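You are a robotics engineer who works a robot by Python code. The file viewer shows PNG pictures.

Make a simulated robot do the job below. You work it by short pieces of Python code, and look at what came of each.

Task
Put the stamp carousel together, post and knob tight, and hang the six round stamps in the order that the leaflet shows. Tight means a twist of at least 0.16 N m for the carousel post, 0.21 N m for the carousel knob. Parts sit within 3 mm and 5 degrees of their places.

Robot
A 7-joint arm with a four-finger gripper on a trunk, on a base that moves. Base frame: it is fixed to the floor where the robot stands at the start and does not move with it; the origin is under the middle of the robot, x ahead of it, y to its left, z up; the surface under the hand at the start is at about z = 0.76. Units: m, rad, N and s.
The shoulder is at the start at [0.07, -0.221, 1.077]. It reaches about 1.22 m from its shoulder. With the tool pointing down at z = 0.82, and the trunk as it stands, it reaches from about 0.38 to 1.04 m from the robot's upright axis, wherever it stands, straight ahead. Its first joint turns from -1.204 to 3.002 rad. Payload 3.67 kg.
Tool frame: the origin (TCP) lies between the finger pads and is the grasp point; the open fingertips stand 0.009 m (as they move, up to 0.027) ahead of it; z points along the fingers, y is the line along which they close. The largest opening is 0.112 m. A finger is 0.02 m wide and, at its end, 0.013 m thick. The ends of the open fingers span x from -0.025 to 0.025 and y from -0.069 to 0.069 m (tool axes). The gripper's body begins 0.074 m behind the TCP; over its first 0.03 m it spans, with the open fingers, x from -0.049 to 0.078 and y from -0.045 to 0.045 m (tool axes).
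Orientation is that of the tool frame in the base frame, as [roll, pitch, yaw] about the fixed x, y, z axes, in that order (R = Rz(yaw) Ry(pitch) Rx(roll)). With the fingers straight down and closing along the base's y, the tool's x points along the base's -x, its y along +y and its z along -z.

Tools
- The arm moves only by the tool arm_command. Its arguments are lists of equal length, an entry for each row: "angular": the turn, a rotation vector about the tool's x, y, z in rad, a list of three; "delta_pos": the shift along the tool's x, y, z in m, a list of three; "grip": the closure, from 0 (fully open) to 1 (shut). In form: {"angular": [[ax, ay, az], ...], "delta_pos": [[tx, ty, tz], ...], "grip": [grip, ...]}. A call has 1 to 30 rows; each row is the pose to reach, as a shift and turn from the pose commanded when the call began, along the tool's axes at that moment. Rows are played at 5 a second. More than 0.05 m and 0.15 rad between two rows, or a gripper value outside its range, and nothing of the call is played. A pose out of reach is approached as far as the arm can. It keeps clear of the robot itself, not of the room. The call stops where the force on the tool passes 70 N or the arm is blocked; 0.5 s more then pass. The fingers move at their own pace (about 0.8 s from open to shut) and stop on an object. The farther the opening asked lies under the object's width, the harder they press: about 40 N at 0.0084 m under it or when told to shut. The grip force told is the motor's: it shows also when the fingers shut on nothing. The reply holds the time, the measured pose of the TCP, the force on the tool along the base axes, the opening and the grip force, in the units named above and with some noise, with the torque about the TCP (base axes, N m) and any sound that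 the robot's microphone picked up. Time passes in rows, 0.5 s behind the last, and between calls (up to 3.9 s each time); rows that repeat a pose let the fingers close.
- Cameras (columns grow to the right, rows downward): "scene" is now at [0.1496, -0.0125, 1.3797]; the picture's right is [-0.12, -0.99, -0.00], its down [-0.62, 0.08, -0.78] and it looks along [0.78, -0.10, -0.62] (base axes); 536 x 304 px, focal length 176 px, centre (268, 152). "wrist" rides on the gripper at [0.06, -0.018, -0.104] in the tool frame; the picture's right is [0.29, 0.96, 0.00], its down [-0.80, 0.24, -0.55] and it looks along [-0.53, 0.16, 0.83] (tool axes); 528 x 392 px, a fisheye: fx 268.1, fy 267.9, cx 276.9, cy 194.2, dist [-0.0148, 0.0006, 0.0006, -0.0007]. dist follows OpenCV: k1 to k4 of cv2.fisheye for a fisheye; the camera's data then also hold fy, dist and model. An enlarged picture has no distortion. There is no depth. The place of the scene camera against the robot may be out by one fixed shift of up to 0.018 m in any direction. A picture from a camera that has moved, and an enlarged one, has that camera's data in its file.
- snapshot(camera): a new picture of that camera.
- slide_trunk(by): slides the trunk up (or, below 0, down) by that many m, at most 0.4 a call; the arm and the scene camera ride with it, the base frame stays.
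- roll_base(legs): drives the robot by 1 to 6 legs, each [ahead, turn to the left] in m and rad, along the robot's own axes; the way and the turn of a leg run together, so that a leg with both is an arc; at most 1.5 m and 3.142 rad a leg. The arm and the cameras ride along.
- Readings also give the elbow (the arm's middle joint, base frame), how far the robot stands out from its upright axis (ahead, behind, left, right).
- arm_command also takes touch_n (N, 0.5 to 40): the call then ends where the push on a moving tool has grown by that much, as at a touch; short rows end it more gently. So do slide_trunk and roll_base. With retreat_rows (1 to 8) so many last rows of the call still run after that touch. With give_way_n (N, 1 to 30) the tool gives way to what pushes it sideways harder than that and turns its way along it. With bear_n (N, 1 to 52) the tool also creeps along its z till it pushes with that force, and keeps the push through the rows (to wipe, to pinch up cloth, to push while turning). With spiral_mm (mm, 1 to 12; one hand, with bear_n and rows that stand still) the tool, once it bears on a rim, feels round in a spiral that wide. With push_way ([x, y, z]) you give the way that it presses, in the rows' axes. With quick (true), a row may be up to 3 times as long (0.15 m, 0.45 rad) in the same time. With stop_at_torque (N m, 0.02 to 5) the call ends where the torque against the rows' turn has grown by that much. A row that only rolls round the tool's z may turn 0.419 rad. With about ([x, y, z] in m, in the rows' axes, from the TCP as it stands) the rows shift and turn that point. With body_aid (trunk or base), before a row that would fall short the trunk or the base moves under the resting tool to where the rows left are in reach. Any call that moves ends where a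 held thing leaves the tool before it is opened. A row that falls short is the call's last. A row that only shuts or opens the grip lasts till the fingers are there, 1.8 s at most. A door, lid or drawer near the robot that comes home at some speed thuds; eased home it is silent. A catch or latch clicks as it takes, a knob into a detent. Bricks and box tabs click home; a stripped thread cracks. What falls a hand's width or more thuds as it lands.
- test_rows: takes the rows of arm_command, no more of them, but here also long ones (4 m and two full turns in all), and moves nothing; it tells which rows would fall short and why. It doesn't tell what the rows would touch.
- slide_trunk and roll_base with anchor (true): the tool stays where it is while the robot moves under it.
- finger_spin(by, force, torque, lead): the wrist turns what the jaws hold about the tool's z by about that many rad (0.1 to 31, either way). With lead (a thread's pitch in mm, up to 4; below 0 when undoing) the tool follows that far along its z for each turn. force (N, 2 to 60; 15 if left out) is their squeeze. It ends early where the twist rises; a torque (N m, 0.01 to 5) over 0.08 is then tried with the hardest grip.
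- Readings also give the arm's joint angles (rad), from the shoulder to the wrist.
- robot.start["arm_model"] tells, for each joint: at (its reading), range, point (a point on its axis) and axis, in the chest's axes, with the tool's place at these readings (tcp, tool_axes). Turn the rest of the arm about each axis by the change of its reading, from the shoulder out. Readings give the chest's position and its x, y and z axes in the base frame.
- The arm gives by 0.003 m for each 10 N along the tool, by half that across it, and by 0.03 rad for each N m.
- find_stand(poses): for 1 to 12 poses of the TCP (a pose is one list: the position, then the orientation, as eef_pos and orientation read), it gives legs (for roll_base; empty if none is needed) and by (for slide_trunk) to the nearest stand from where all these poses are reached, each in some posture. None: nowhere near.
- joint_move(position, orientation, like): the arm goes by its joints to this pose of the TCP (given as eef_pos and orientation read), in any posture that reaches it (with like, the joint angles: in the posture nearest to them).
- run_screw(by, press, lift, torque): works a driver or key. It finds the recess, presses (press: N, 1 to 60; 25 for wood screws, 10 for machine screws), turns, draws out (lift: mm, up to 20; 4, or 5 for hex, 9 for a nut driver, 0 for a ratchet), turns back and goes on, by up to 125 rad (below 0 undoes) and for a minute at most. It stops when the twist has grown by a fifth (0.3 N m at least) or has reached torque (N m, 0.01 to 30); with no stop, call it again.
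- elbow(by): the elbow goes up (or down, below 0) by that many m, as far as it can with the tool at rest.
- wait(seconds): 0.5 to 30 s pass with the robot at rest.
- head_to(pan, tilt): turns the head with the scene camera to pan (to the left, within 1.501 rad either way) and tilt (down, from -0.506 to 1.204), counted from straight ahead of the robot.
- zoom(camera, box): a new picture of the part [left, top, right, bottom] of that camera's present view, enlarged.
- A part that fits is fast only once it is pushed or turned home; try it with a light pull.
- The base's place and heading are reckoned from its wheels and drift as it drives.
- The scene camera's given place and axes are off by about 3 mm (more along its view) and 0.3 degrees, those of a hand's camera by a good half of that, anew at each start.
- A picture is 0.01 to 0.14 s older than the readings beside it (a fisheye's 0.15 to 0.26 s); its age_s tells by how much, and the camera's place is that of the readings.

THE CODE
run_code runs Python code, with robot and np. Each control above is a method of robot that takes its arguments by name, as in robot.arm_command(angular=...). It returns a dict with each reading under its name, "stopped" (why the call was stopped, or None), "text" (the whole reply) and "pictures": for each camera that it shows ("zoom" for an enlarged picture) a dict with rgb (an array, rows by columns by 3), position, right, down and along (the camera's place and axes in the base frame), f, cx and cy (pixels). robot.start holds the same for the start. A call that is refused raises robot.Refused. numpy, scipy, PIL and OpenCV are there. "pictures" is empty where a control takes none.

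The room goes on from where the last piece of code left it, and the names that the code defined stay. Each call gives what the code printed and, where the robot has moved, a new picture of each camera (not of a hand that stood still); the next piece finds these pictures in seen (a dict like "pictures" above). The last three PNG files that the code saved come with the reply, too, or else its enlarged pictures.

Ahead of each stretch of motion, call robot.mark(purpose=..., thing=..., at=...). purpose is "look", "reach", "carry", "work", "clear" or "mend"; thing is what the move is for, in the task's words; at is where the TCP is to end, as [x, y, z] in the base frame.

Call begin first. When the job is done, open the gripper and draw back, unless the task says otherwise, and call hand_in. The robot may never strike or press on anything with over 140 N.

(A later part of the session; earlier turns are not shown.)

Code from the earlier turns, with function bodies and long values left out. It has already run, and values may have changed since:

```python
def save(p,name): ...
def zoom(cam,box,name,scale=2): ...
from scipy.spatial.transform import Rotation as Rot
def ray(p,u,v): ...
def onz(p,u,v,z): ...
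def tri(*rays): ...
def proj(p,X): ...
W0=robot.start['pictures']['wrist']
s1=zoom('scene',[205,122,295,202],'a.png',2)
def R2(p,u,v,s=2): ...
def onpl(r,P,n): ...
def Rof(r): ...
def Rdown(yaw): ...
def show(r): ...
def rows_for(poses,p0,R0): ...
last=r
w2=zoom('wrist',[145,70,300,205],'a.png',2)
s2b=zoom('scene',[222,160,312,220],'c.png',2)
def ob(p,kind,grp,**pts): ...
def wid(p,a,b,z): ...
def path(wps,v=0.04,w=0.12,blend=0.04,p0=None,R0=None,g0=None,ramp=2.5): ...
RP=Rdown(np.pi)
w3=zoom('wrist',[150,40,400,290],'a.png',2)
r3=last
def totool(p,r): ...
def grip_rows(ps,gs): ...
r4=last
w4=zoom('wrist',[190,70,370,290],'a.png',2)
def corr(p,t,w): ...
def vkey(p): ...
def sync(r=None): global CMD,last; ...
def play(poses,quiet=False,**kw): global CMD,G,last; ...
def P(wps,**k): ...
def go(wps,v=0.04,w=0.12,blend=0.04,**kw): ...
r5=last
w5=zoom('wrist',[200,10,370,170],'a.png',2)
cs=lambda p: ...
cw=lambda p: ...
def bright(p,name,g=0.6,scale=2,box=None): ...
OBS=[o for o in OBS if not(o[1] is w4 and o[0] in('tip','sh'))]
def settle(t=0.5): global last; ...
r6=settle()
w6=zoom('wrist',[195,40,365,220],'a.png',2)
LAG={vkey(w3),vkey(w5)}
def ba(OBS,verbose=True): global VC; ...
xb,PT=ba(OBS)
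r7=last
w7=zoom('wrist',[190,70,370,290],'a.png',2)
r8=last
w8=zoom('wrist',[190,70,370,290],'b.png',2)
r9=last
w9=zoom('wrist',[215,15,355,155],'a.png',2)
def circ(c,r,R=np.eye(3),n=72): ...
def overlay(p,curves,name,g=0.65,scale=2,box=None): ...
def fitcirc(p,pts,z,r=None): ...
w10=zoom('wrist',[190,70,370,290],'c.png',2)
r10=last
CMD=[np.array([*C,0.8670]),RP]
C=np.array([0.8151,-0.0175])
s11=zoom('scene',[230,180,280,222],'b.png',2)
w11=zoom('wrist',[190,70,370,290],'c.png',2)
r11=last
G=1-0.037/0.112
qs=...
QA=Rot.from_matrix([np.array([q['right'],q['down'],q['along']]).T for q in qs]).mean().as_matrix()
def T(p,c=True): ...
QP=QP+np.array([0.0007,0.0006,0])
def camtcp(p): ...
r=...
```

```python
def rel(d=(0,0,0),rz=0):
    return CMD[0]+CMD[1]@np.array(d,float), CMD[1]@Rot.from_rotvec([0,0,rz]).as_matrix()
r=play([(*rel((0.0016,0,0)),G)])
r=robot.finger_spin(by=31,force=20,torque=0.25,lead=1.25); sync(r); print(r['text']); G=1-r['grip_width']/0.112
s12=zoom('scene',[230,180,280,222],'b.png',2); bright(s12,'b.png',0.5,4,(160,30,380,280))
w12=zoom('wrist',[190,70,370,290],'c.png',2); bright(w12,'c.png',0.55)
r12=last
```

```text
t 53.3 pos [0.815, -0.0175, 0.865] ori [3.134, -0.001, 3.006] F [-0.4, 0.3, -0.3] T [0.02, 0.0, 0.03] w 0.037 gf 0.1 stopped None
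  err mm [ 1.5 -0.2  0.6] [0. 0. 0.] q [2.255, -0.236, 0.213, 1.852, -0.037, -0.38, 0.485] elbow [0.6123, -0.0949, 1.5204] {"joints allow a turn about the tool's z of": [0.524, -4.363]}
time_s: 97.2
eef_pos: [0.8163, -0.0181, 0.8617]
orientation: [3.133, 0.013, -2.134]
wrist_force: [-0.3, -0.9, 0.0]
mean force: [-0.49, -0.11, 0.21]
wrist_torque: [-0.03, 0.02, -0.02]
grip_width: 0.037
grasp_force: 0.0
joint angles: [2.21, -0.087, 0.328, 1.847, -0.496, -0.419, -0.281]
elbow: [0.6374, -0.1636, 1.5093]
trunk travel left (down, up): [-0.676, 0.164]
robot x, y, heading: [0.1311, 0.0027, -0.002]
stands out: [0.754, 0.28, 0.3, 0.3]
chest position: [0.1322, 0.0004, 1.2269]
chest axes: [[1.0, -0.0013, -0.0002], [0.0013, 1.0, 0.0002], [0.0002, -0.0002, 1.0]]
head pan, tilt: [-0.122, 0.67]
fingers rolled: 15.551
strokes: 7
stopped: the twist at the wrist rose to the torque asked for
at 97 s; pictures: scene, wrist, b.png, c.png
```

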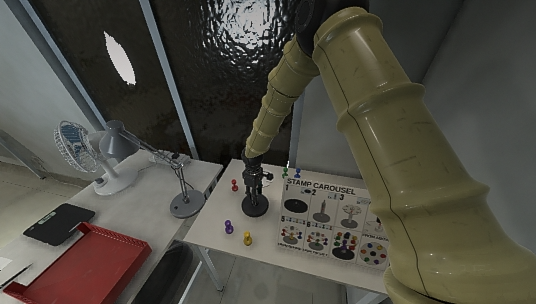

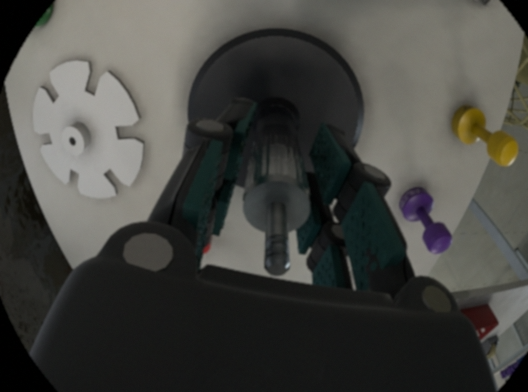

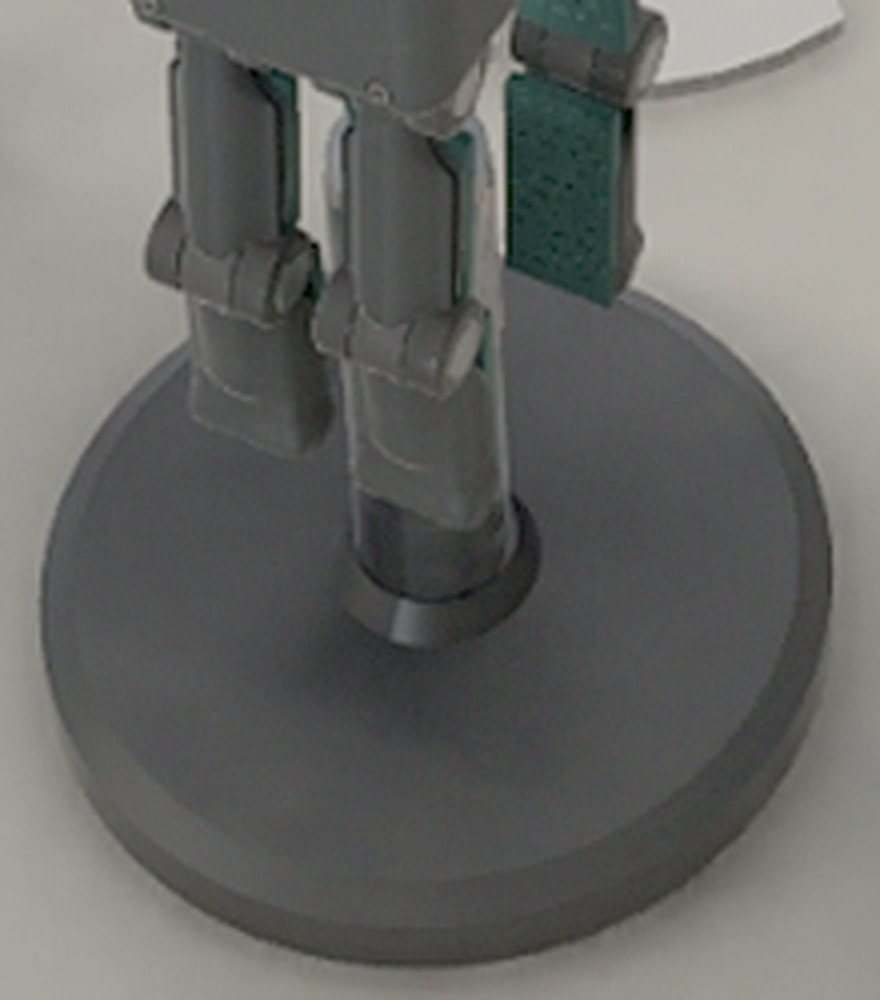

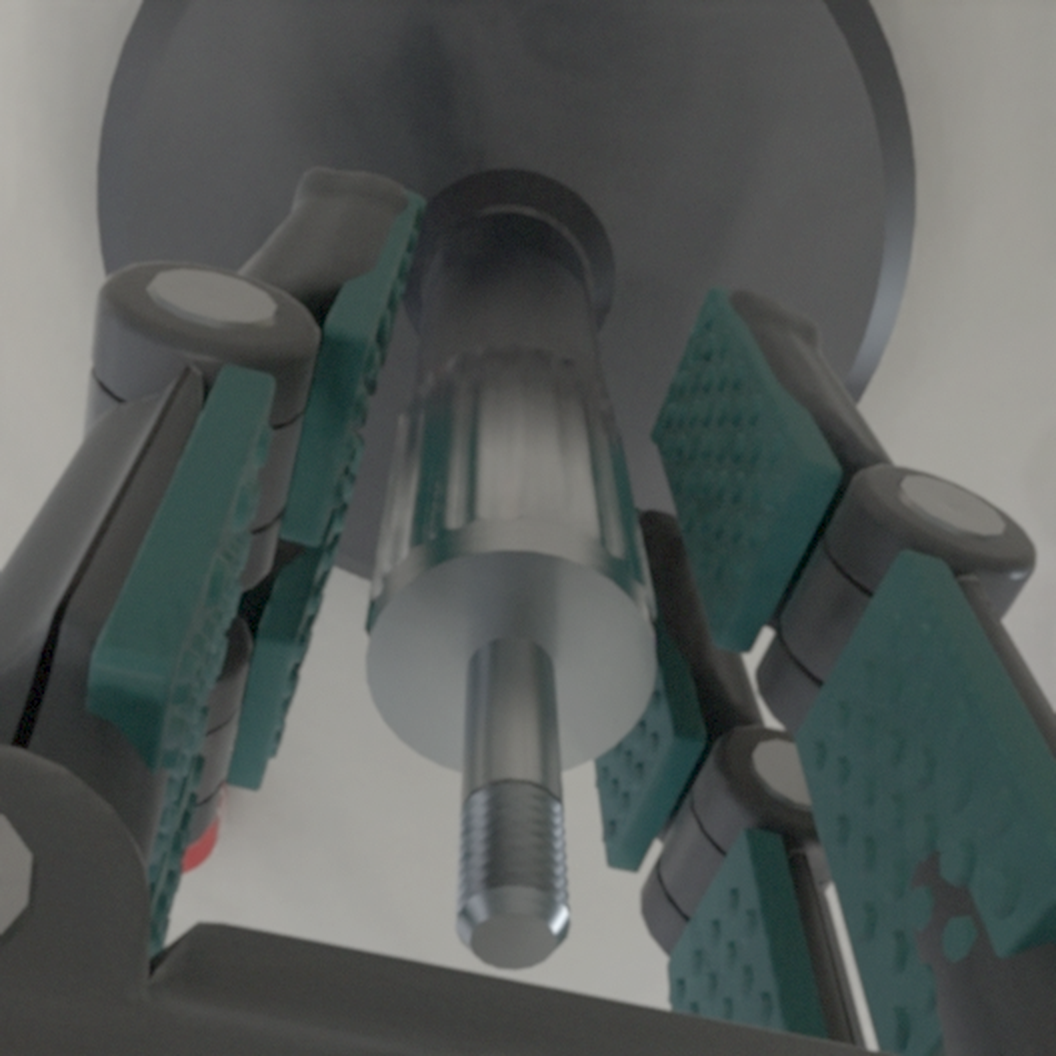

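```python
w12a=zoom('wrist',[25,50,160,205],'a.png',2); bright(w12a,'a.png',0.8)
w12b=zoom('wrist',[385,95,525,262],'b.png',2); bright(w12b,'b.png',0.7)
s12a=zoom('scene',[215,205,275,255],'c.png',2); bright(s12a,'c.png',0.8)
```

```text
at 97 s; pictures: a.png, b.png, c.png
```

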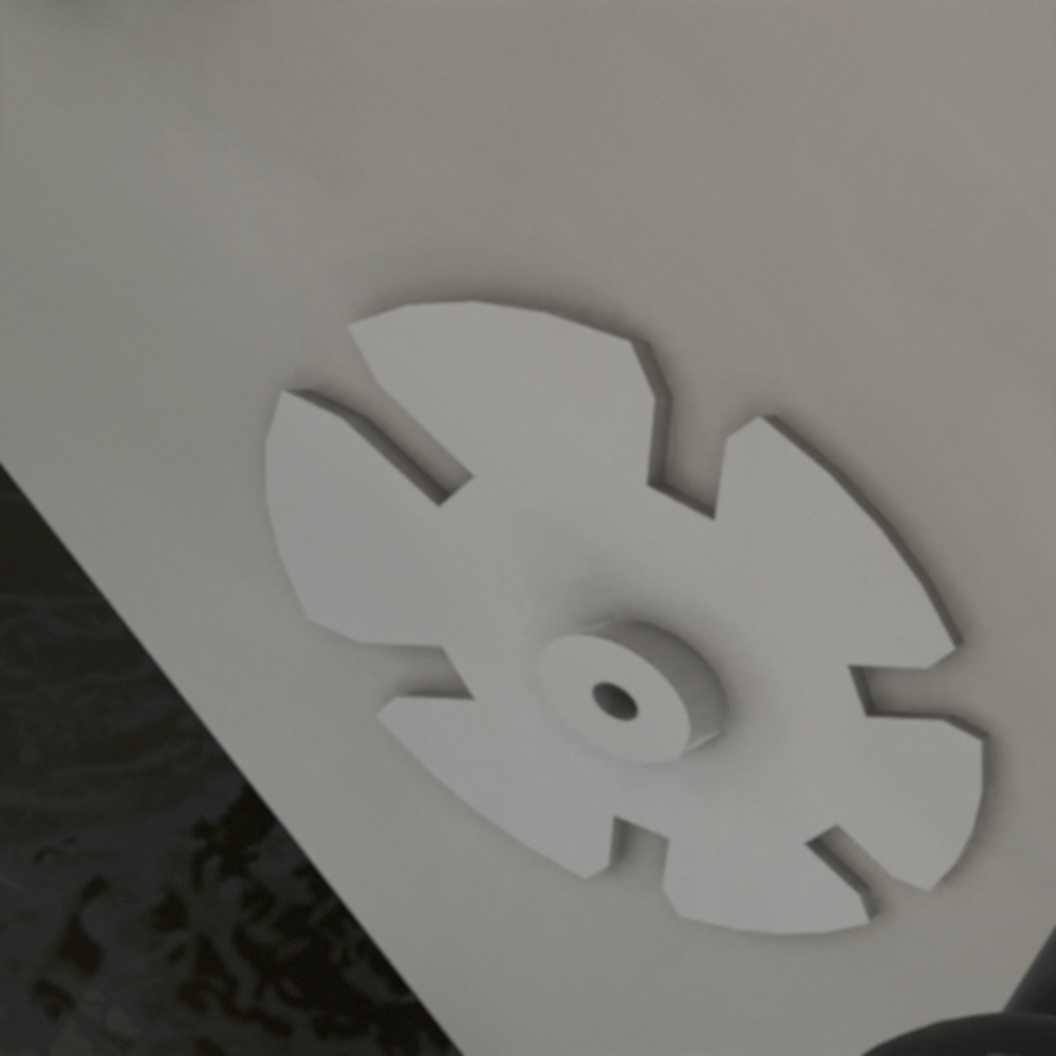

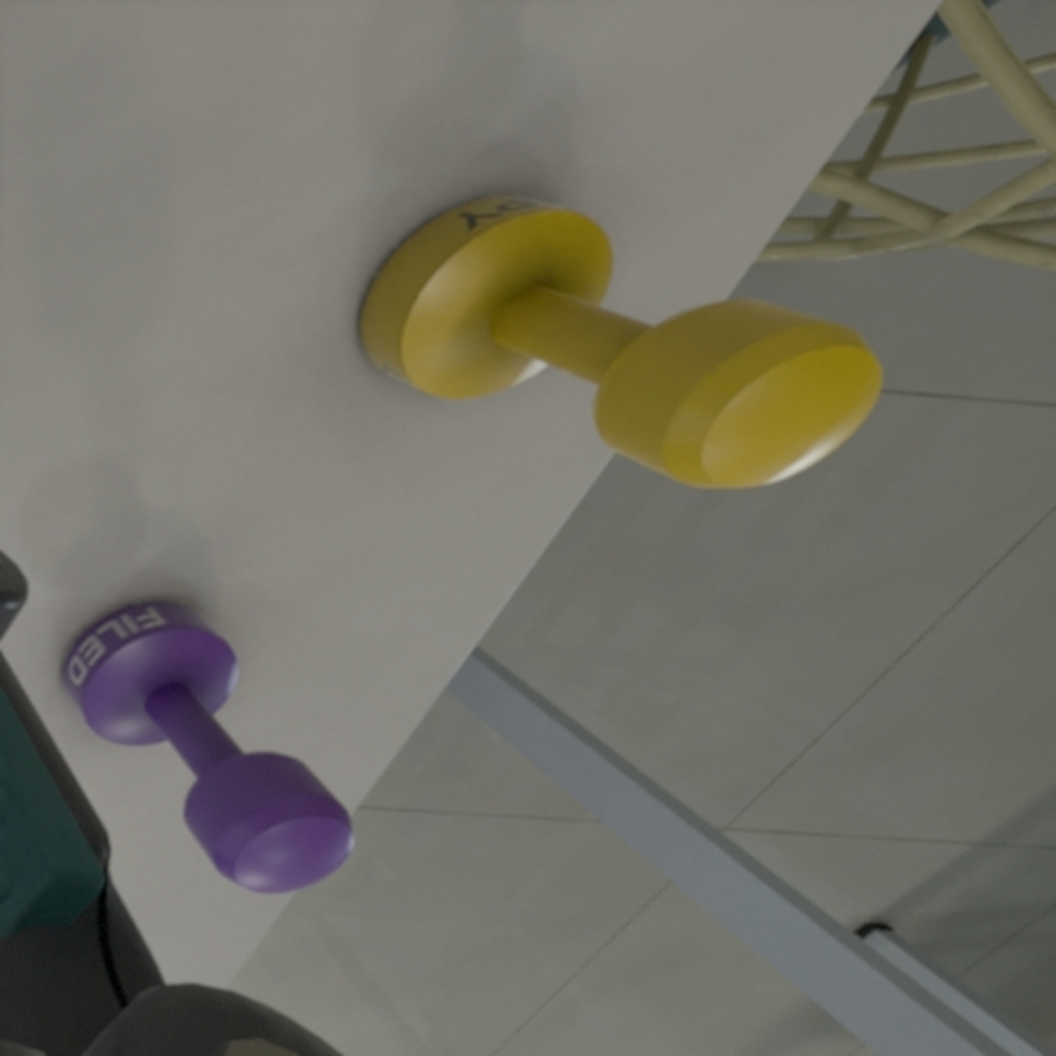

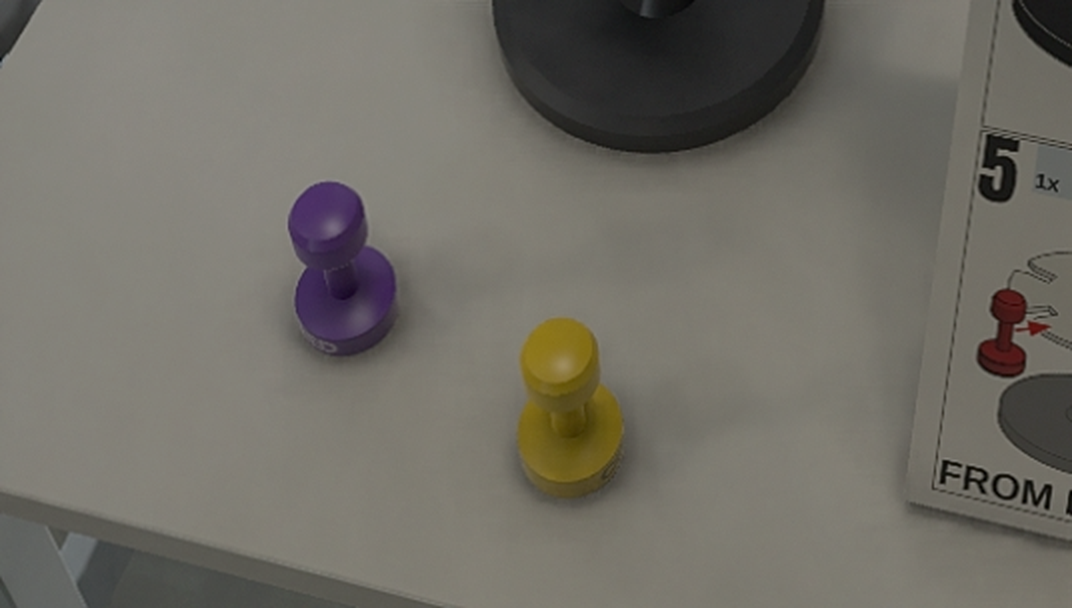

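```python
for n in ['c1','c2','c3','c4','d1','d2','d3','d4','e1','e2','e3','e4','hub']: print(n,proj(cw(w12a),PT[n])[0]*2,end='; ')
ob(w12a,'w',1,hub=(615,701),c1=(647,485),c2=(714,520),c3=(759,417),c4=(630,342),d1=(847,665),d2=(866,716),d3=(954,649),d4=(981,741),e1=(473,476),e2=(439,506),e3=(348,325),e4=(283,391))
ob(w12b,'w',1,yelT=(789,413),purT=(292,853))
ob(s12a,'s',1,yelT=(559,347),purT=(328,208))
print()
xb,PT=ba(OBS)
W=cw(w12b)
def stamp_curves(c,z0=0.76):
    return [circ([*c,z0+h],r,n=48) for h,r in [(0,0.018),(0.012,0.018),(0.017,0.005),(0.048,0.013),(0.064,0.013),(0.068,0.0105)]]
overlay(W,stamp_curves(PT['yelT'][:2])+stamp_curves(PT['purT'][:2]),'a.png')
q=T(w12,0)
print('sh',fitcirc(q,[(366,665),(410,588),(511,552),(612,584),(657,665),(610,753),(420,757)],0.8617-0.8835),onz(q,513/2,940/2,0.8617-0.912))
print('world sh',fitcirc(cw(w12),[(366,665),(410,588),(511,552),(612,584),(657,665),(610,753),(420,757)],0.8835),onz(cw(w12),513/2,940/2,0.912))
```

```text
c1 [649.6229 482.5807]; c2 [705.4591 513.6992]; c3 [761.3794 413.9103]; c4 [636.9186 342.1419]; d1 [853.8214 664.682 ]; d2 [872.4021 712.9637]; d3 [961.5424 649.2117]; d4 [982.7897 738.3557]; e1 [469.9926 473.2579]; e2 [436.266  503.6483]; e3 [341.1234 320.6396]; e4 [281.5311 386.8859]; hub [620.0268 700.8845]; 
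scene [ 0.0052  0.0067  0.005   0.0013 -0.0002  0.0031] wrist [ 0.0005  0.0008  0.0003  0.0014 -0.0031 -0.0008] odo [-0.0006 -0.0006 -0.0014] rms 0.4344413080077229
blu [ 0.9737 -0.2756  0.8156]; boss [ 0.815  -0.0172  0.7824]; c1 [ 0.9681 -0.1004  0.765 ]; c2 [ 0.9598 -0.0912  0.7652]; c3 [ 0.9368 -0.1045  0.7646]; c4 [ 0.9522 -0.1218  0.7645]; d1 [ 0.9525 -0.0561  0.7653]; d2 [ 0.9565 -0.0443  0.7645]; d3 [ 0.9264 -0.0524  0.7645]; d4 [ 0.9335 -0.0309  0.7645]; e1 [ 1.0022 -0.1115  0.765 ]; e2 [ 1.0143 -0.109   0.765 ]; e3 [ 1.0023 -0.1385  0.7648]; e4 [ 1.0246 -0.1338  0.7651]; grn [ 0.9892 -0.2057  0.8174]; hub [ 1.0002 -0.0646  0.7764]; knob [ 0.91   -0.228   0.7766]; org [ 0.8504 -0.1874  0.8184]; plate [ 0.7866 -0.1524  0.7609]; pur [0.6988 0.1043 0.8165]; purT [0.6997 0.1025 0.8268]; red [0.9324 0.0844 0.8177]; sh [ 0.9277 -0.1661  0.8603]; sh2 [ 0.9287 -0.1689  0.86  ]; stud [ 0.8148 -0.0174  0.7961]; tip [ 0.9286 -0.1658  0.8875]; tip2 [ 0.9298 -0.1688  0.8885]; yel [0.6394 0.0252 0.8171]; yelT [0.6401 0.0239 0.8263]
big [('c2', array([ 0.2815, -0.0125,  1.5301]), 2.9)]
sh [0.0008 0.0004 0.0129] [-0.0003  0.0008 -0.0503]
world sh [ 0.8151 -0.0178  0.0131] [ 0.8156 -0.0166  0.912 ]
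at 97 s; pictures: a.png
```

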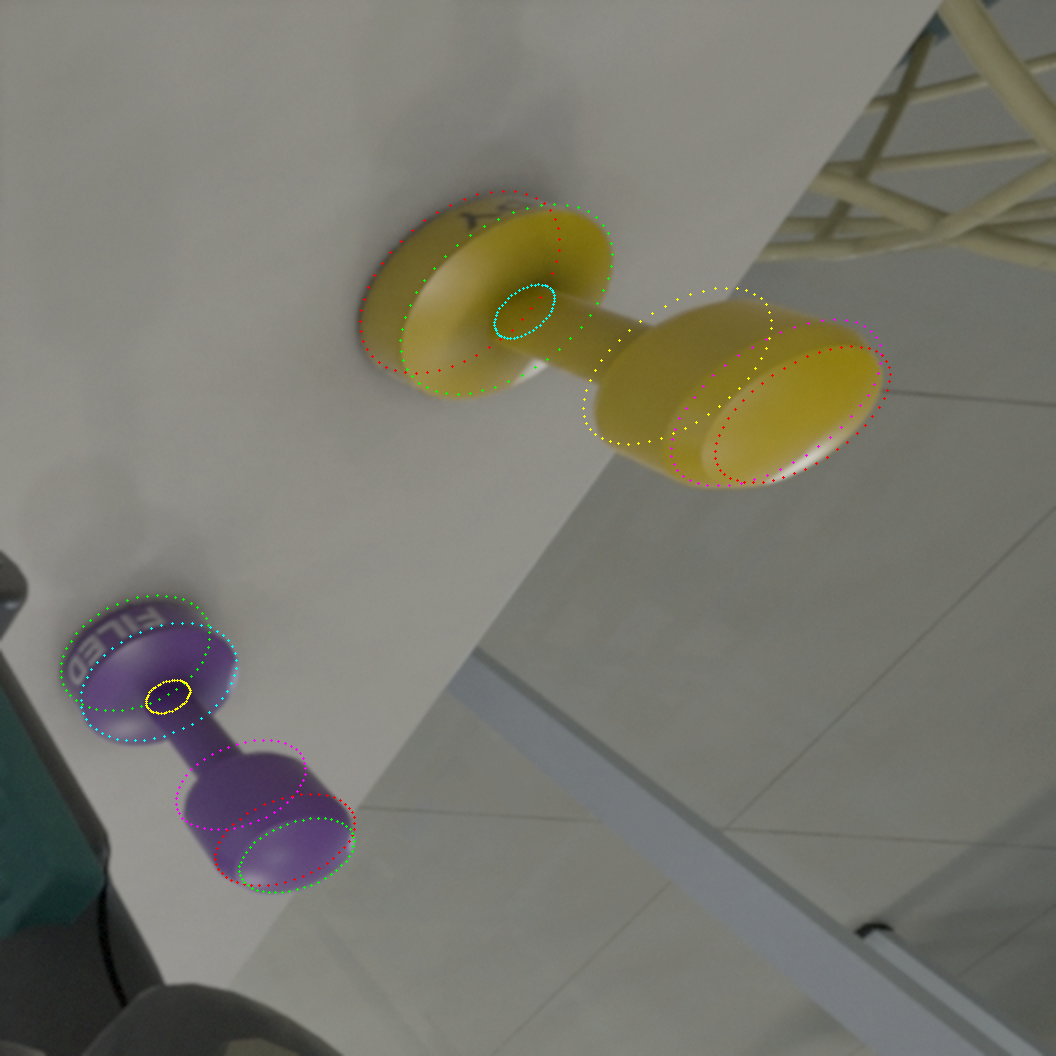

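```python
def adapt(k=0.5):
    global CMD
    e=np.array(last['eef_pos'])-CMD[0]; re=Rot.from_matrix(Rof(last)@CMD[1].T).as_rotvec()
    CMD=[CMD[0]+k*e,Rot.from_rotvec(k*re).as_matrix()@CMD[1]]
robot.mark(purpose='reach',thing='carousel disc',at=[1.000,-0.0646,0.7945])
ps=P([([CMD[0][0],CMD[0][1],0.925],CMD[1],0.55),([CMD[0][0]+0.005,CMD[0][1],0.975],Rdown(-2.3),0.5),([0.99,-0.062,0.94],Rdown(-3.0),0.5),([1.000,-0.0646,0.825],RP,0.55)],v=0.035,blend=0.06)
r=play(grip_rows(ps,[0.55]))
r13=last
w13=zoom('wrist',[195,40,365,220],'a.png',2)
s13=zoom('scene',[235,150,295,195],'b.png',2)
```

```text
t 100.7 pos [0.998, -0.0637, 0.8247] ori [3.14, 0.001, -3.137] F [-0.2, -0.3, -0.3] T [0.0, 0.0, 0.01] w 0.0496 gf 0.0 stopped None
  err mm [-2.   0.9 -0.3] [ 0.002 -0.001  0.005] q [1.99, -0.14, 0.134, 1.33, -0.108, -0.66, 0.26] elbow [0.6859, -0.143, 1.4032] {"joints allow a turn about the tool's z of": [1.745, -3.84]}
at 101 s; pictures: scene, wrist, a.png, b.png
```

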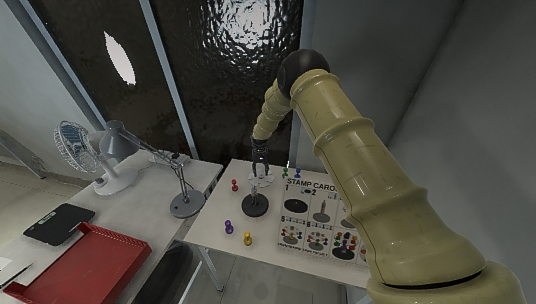

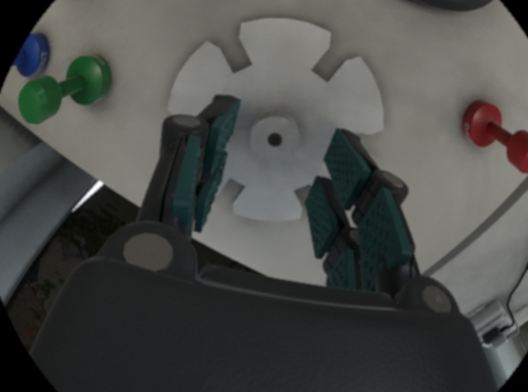

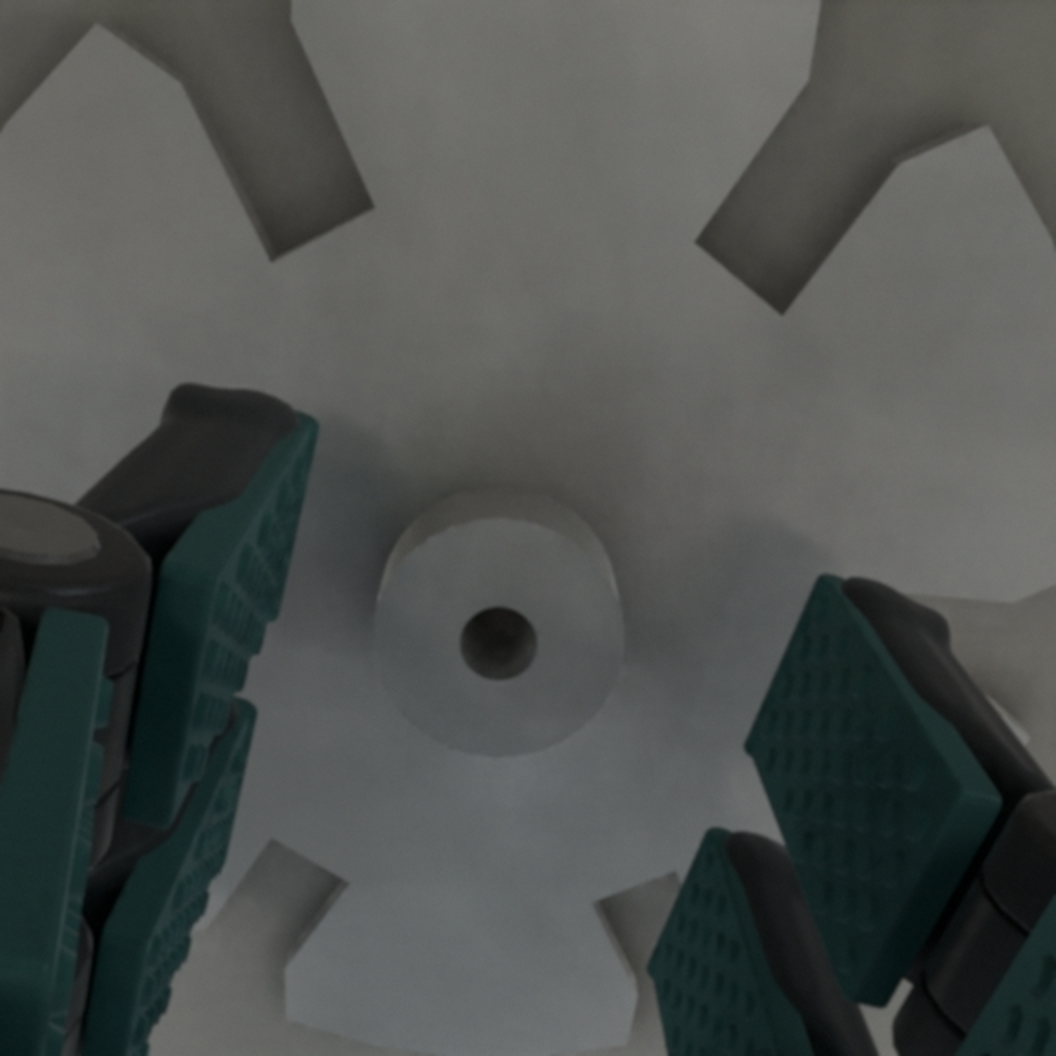

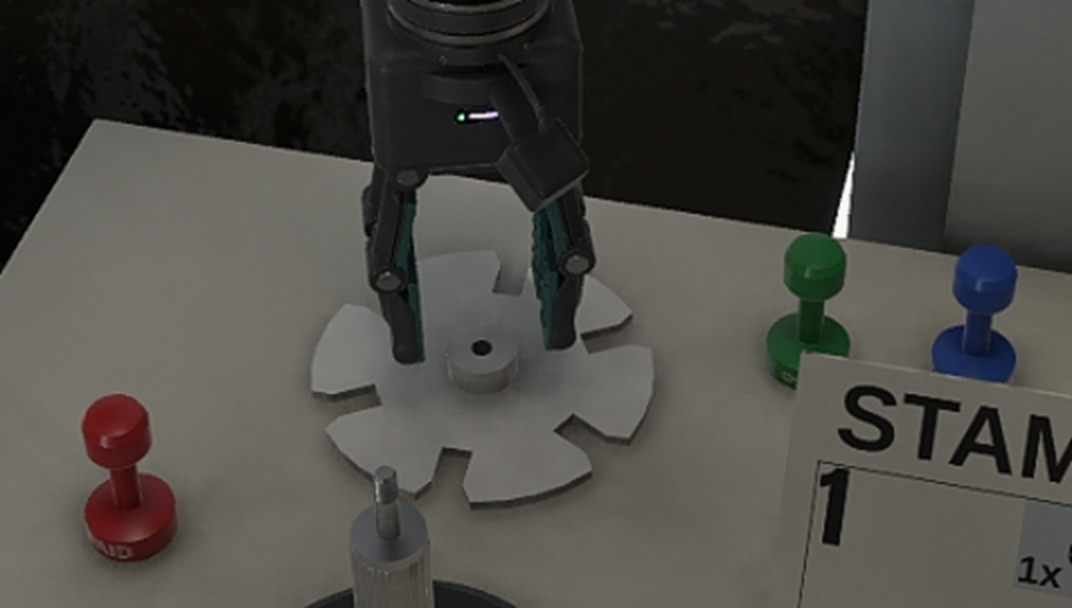

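```python
q=T(w13,0)
h=0.8247-0.7764
print('hole',onz(q,499/2,643/2,h),'hub',fitcirc(q,[(374,640),(420,545),(499,518),(590,555),(625,640),(590,725),(499,757),(410,725)],h),fitcirc(q,[(460,643),(499,606),(538,643),(499,680)],h))
cn=np.array([onz(q,u/2,v/2,h+0.0115) for u,v in [(273,262),(374,208),(695,242),(783,315),(594,903),(678,872),(349,884),(272,838)]])
print(cn.mean(0),np.linalg.norm(cn-cn.mean(0),axis=1),np.linalg.norm(cn[::2]-cn[1::2],axis=1))
print(onz(cw(w13),499/2,643/2,0.7764),camtcp(w13))
ob(s13,'s',1,tip3=(386,473),sh3=(389,530),grnT=(815,254),bluT=(987,266),redT=(115,416))
ob(w12,'w',1,tip3=(513,940),sh3=(511,668))
w13a=zoom('wrist',[5,25,135,135],'a.png',2)
```

```text
hole [ 0.0012 -0.0009  0.0483] hub [ 0.001  -0.0008  0.0151] [ 0.0011 -0.0009  0.0047]
[ 0.0015 -0.001   0.0598] [0.0465 0.0466 0.0465 0.0465 0.0466 0.0467 0.0467 0.0465] [0.0126 0.0128 0.0129 0.0128]
[ 0.9974 -0.065   0.7764] (array([ 0.9982, -0.0644,  0.8242]), array([ 3.1383, -0.0004, -3.1339]))
at 101 s; pictures: a.png
```

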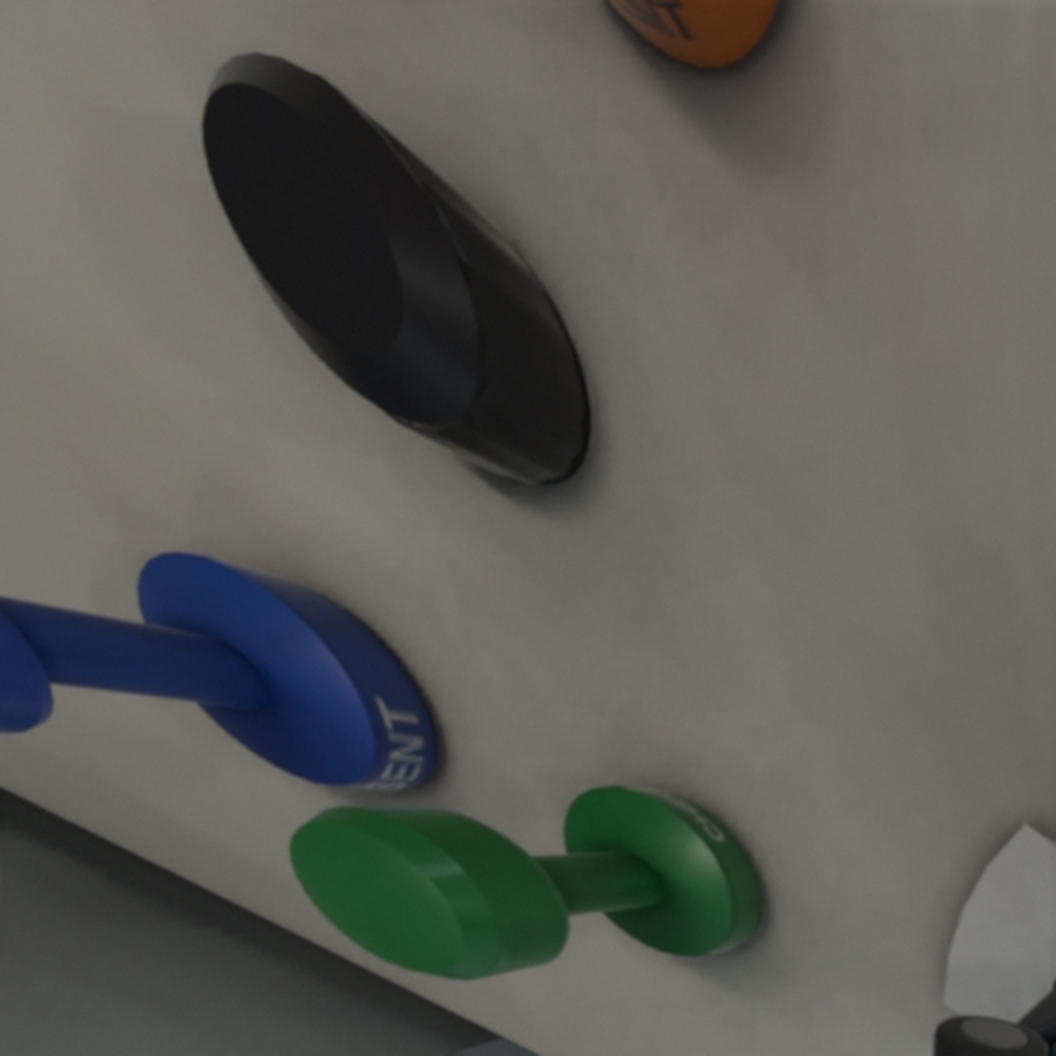

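```python
ob(w13a,'w',1,grnT=(376,894),knob=(303,228))
adapt(0.8)
tgt=CMD[0]+np.array([-0.0006,-0.0009,0]); tgt[2]=0.7945
ps=P([(tgt,RP,0.65)],v=0.012)
r=play(grip_rows(ps,[0.65]),touch_n=5)
r14=last
w14=zoom('wrist',[195,40,365,220],'a.png',2)
s14=zoom('scene',[235,155,290,195],'b.png',2); bright(s14,'b.png',0.7,4,(160,60,400,240))
```

```text
t 102.5 pos [0.9989, -0.064, 0.7955] ori [3.139, -0.001, 3.138] F [-0.2, 0.4, -0.4] T [0.01, 0.0, 0.0] w 0.039 gf 0.0 stopped None
  err mm [1.1 0.8 1. ] [ 0.003  0.001 -0.004] q [1.943, -0.143, 0.126, 1.304, -0.106, -0.639, 0.265] elbow [0.6944, -0.1443, 1.3788] {"joints allow a turn about the tool's z of": [1.745, -3.84]}
at 103 s; pictures: scene, wrist, a.png, b.png
```

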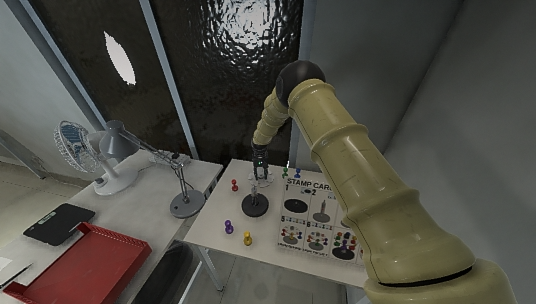

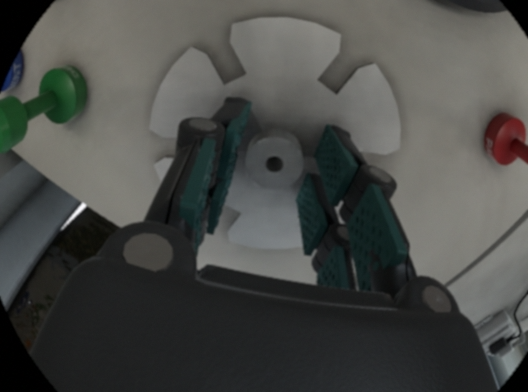

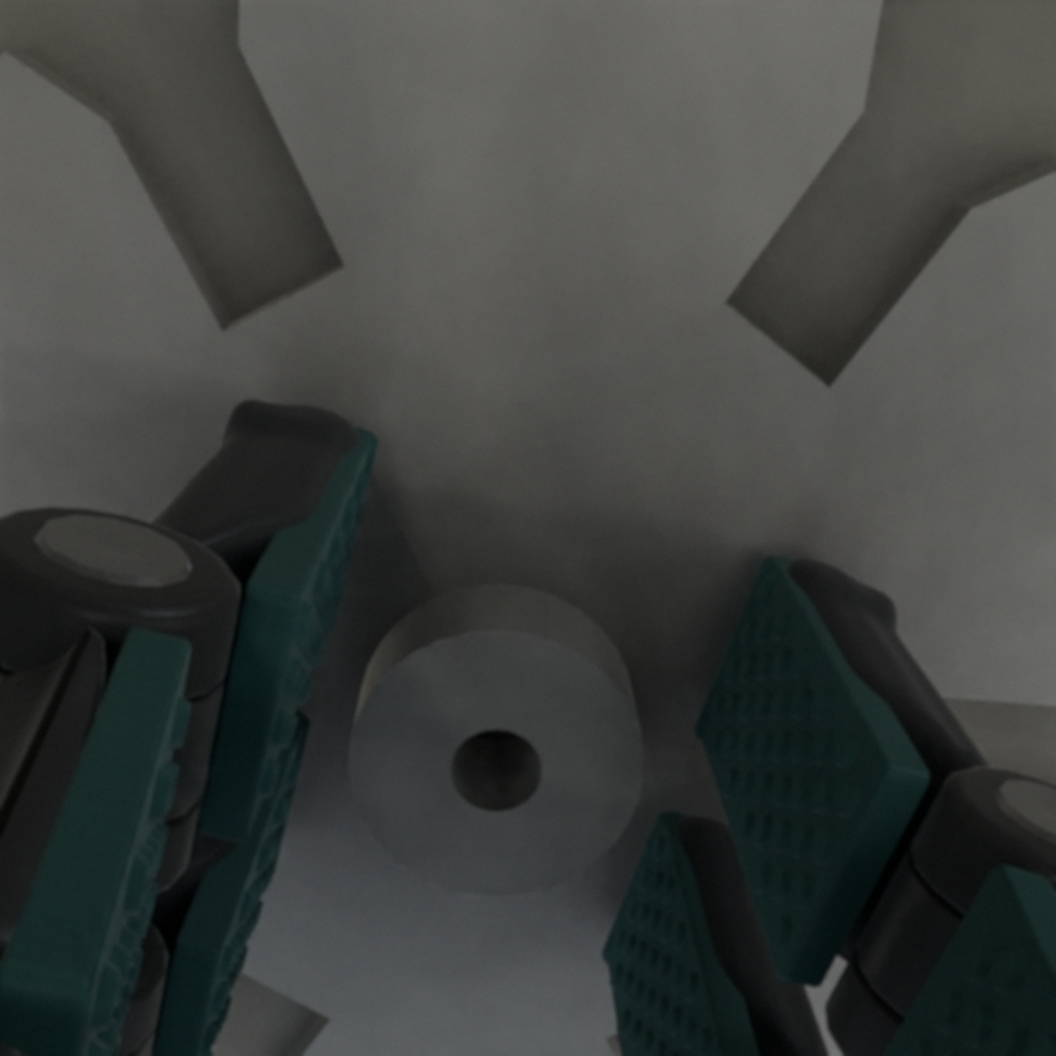

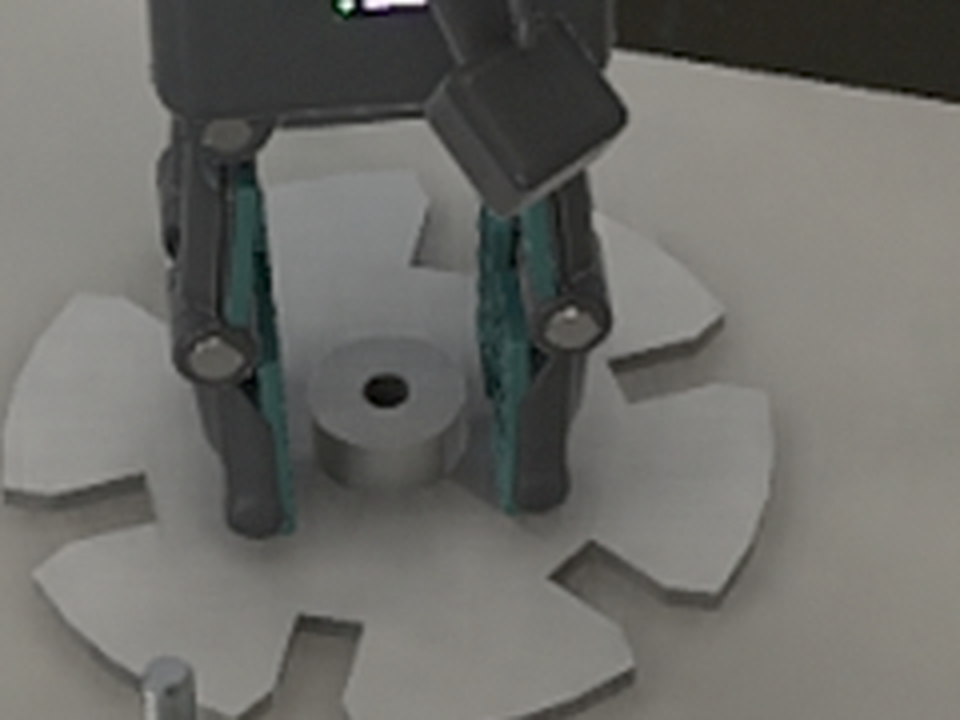

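```python
q=T(w14,0)
print('hole',onz(q,496/2,771/2,0.7950-0.7764))
robot.mark(purpose='reach',thing='carousel disc',at=CMD[0].tolist())
r=play([(CMD[0],CMD[1],g) for g in (0.70,0.75,0.85,1)])
robot.mark(purpose='carry',thing='carousel disc',at=[0.815,-0.0175,0.918])
r=go([(CMD[0]+[0,0,0.03],RP,1)],v=0.012)
r15=last
w15=zoom('wrist',[195,40,365,220],'a.png',2)
s15=zoom('scene',[235,150,295,195],'b.png',2)
```

```text
hole [-0.0005 -0.0005  0.0186]
t 103.9 pos [0.9989, -0.0643, 0.796] ori [3.139, -0.001, 3.139] F [0.1, 0.6, 0.3] T [-0.12, 0.05, 0.03] w 0.0281 gf 36.3 stopped None
  err mm [1.1 0.5 1.5] [ 0.003  0.001 -0.003] q [1.943, -0.143, 0.126, 1.304, -0.106, -0.641, 0.265] elbow [0.6944, -0.1443, 1.3788] {'mean force': [-0.06, 0.14, 0.4], "joints allow a turn about the tool's z of": [1.745, -3.84]}
t 105.5 pos [0.998, -0.064, 0.825] ori [3.139, -0.001, 3.138] F [-0.2, -1.0, -1.1] T [0.01, 0.01, 0.01] w 0.0281 gf 35.8 stopped None
  err mm [0.2 0.8 0.5] [ 0.003  0.001 -0.004] q [1.99, -0.129, 0.145, 1.33, -0.126, -0.661, 0.278] elbow [0.6864, -0.1453, 1.4056] {"joints allow a turn about the tool's z of": [1.745, -3.84]}
at 106 s; pictures: scene, wrist, a.png, b.png
```

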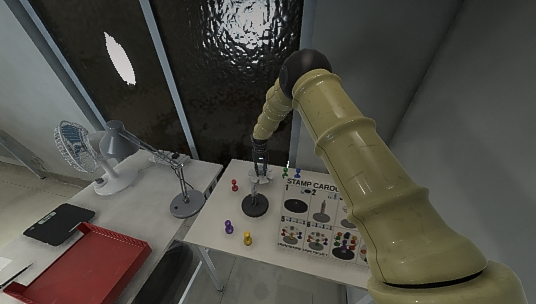

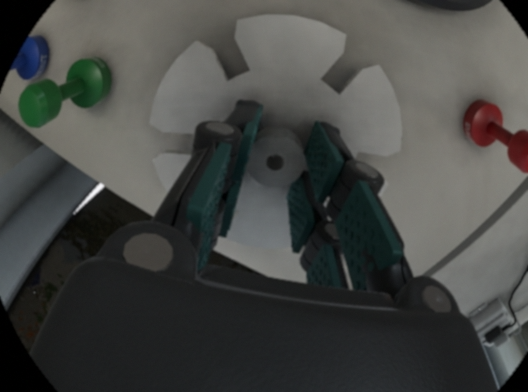

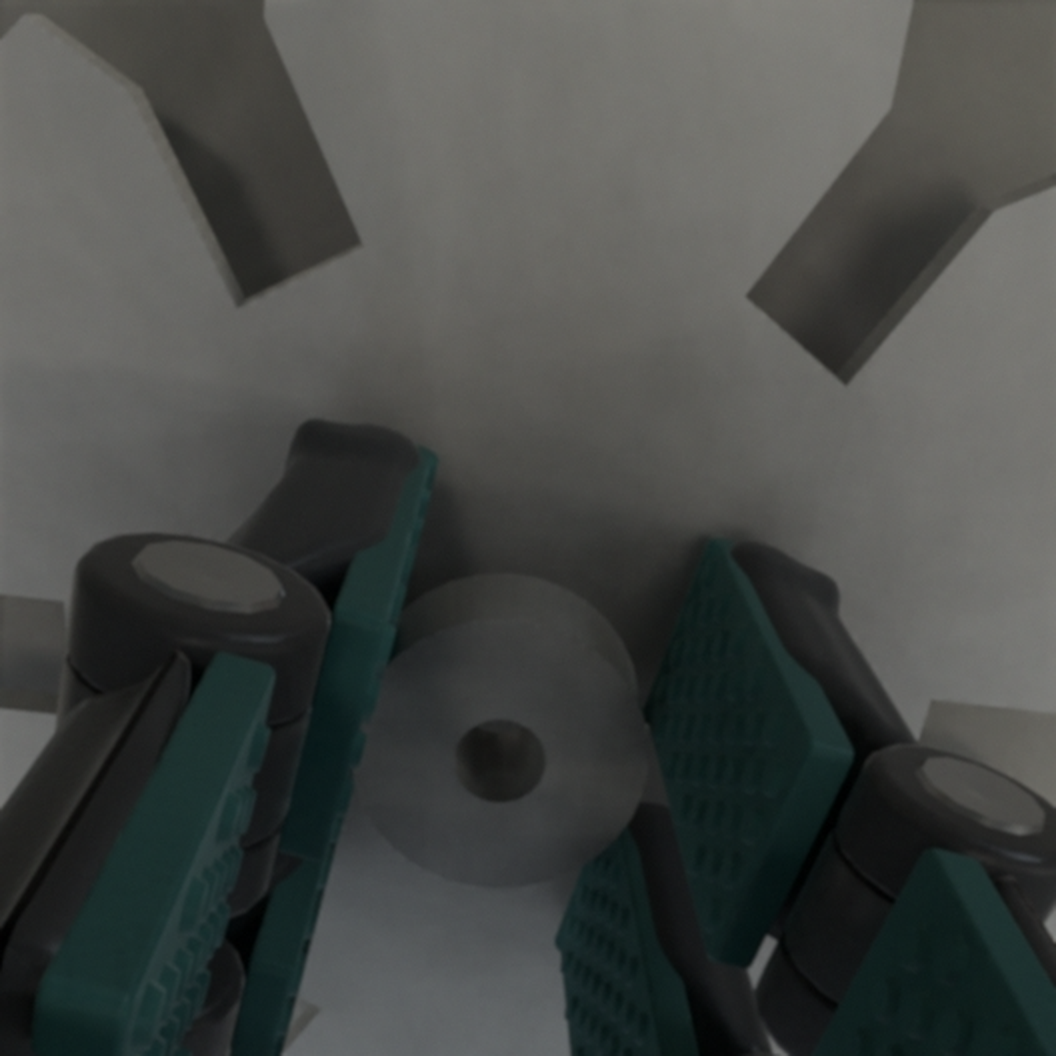

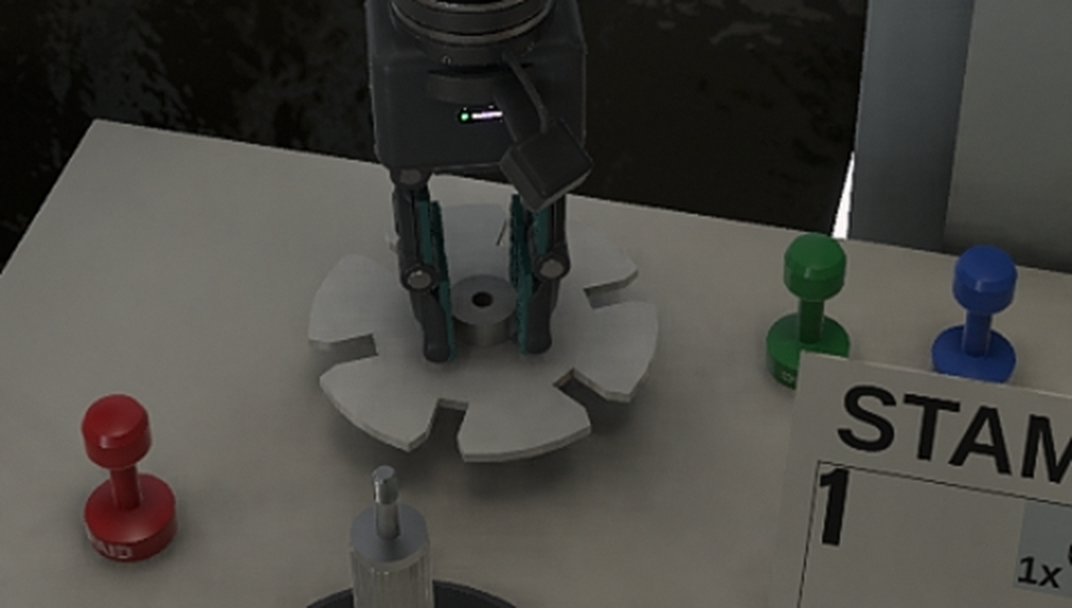

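```python
ob(s2b,'s',1,tl=(714,163)); ob(s1,'s',0,tl=(768,25)); ob(w2,'w',1,tl=(649,137)); ob(s13,'s',1,tl=(803,352))
LAG.add(vkey(w13)); ob(w13,'w',1,hub=(499,643),c1=(273,262),c2=(374,208),d1=(695,242),d2=(783,315))
xb,PT=ba(OBS); print(VC[vkey(w13)])
d=PT['tl']-PT['tip3'];print(np.degrees(np.arctan2(d[1],d[0])),np.hypot(d[0],d[1]))
q=T(w15,0); hole=onz(q,500/2,761/2,0.019);print('hole',hole)
cn=np.array([onz(q,u/2,v/2,0.0305) for u,v in [(238,308),(362,245),(746,296),(847,386)]])
for m in (cn[:2].mean(0),cn[2:].mean(0)):
    v=RP@(m-hole); print(np.degrees(np.arctan2(v[1],v[0])),np.hypot(*v[:2]))
```

```text
scene [0.002  0.0079 0.0045 0.0027 0.0025 0.0016] wrist [ 0.0003  0.001   0.0004  0.0014 -0.0023 -0.0007] odo [-0.0005 -0.0005 -0.0014] rms 0.45386304288071716
blu [ 0.9737 -0.2754  0.8162]; boss [ 0.8152 -0.0169  0.7822]; c1 [ 0.9686 -0.1     0.7644]; c2 [ 0.9602 -0.0907  0.7646]; c3 [ 0.9372 -0.1042  0.7642]; c4 [ 0.9526 -0.1215  0.764 ]; d1 [ 0.9531 -0.0558  0.7645]; d2 [ 0.9572 -0.0437  0.7636]; d3 [ 0.9268 -0.0521  0.764 ]; d4 [ 0.9339 -0.0305  0.764 ]; e1 [ 1.0026 -0.1112  0.7645]; e2 [ 1.0148 -0.1086  0.7645]; e3 [ 1.0027 -0.1382  0.7643]; e4 [ 1.0251 -0.1335  0.7646]; grn [ 0.9894 -0.2055  0.8176]; grnT [ 0.9872 -0.2041  0.8276]; hub [ 0.9991 -0.0644  0.7776]; knob [ 0.9091 -0.2266  0.7828]; org [ 0.8507 -0.1873  0.8184]; plate [ 0.7867 -0.1523  0.7607]; pur [0.6989 0.1048 0.816 ]; purT [0.6997 0.103  0.8266]; red [0.9326 0.0847 0.8177]; sh [ 0.928  -0.1659  0.8601]; sh2 [ 0.9292 -0.1688  0.8596]; sh3 [ 0.8154 -0.0174  0.8822]; stud [ 0.815  -0.0171  0.796 ]; tip [ 0.9289 -0.1656  0.8872]; tip2 [ 0.9303 -0.1687  0.8879]; tip3 [ 0.8153 -0.0174  0.9128]; tl [ 0.7469 -0.1381  1.0238]; yel [0.6395 0.0256 0.8166]; yelT [0.64   0.0244 0.8262]
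big [('knob', array([ 0.7003, -0.1047,  1.3144]), 3.8), ('c2', array([ 0.2815, -0.0125,  1.5301]), 3.4)]
[-0.0003  0.001  -0.0002 -0.0037  0.001   0.0038]
-119.54151909833273 0.13875542089546666
hole [ 0.0005 -0.0004  0.019 ]
-140.37423537207567 0.046757069770950004
160.38358242217905 0.04670310292876675
at 106 s; pictures: none, as the robot has not moved
```

```python
adapt(0.4)
RD=Rdown(np.pi-0.17); C=np.array([0.8152,-0.0173])
ps=P([([0.99,-0.063,0.975],RP,1),([0.835,-0.022,0.972],RD,1),([*C,0.956],RD,1)],v=0.025,blend=0.07)
r=play(grip_rows(ps,[1,1]))
r16=last
w16=zoom('wrist',[150,5,400,250],'a.png',2); bright(w16,'a.png',0.7)
s16=zoom('scene',[230,170,280,222],'b.png',2); bright(s16,'b.png',0.7)
```

```text
t 109.1 pos [0.8166, -0.0171, 0.9573] ori [-3.141, -0.004, 2.973] F [-0.3, -0.3, -1.5] T [-0.02, -0.01, 0.01] w 0.0281 gf 35.8 stopped None
  err mm [1.4 0.2 1.3] [0.    0.004 0.001] q [2.412, -0.223, 0.232, 1.876, 0.016, -0.513, 0.473] elbow [0.5635, -0.0979, 1.5825] {'mean force': [-0.08, 0.28, -1.14], "joints allow a turn about the tool's z of": [0.175, -4.363]}
at 109 s; pictures: scene, wrist, a.png, b.png
```

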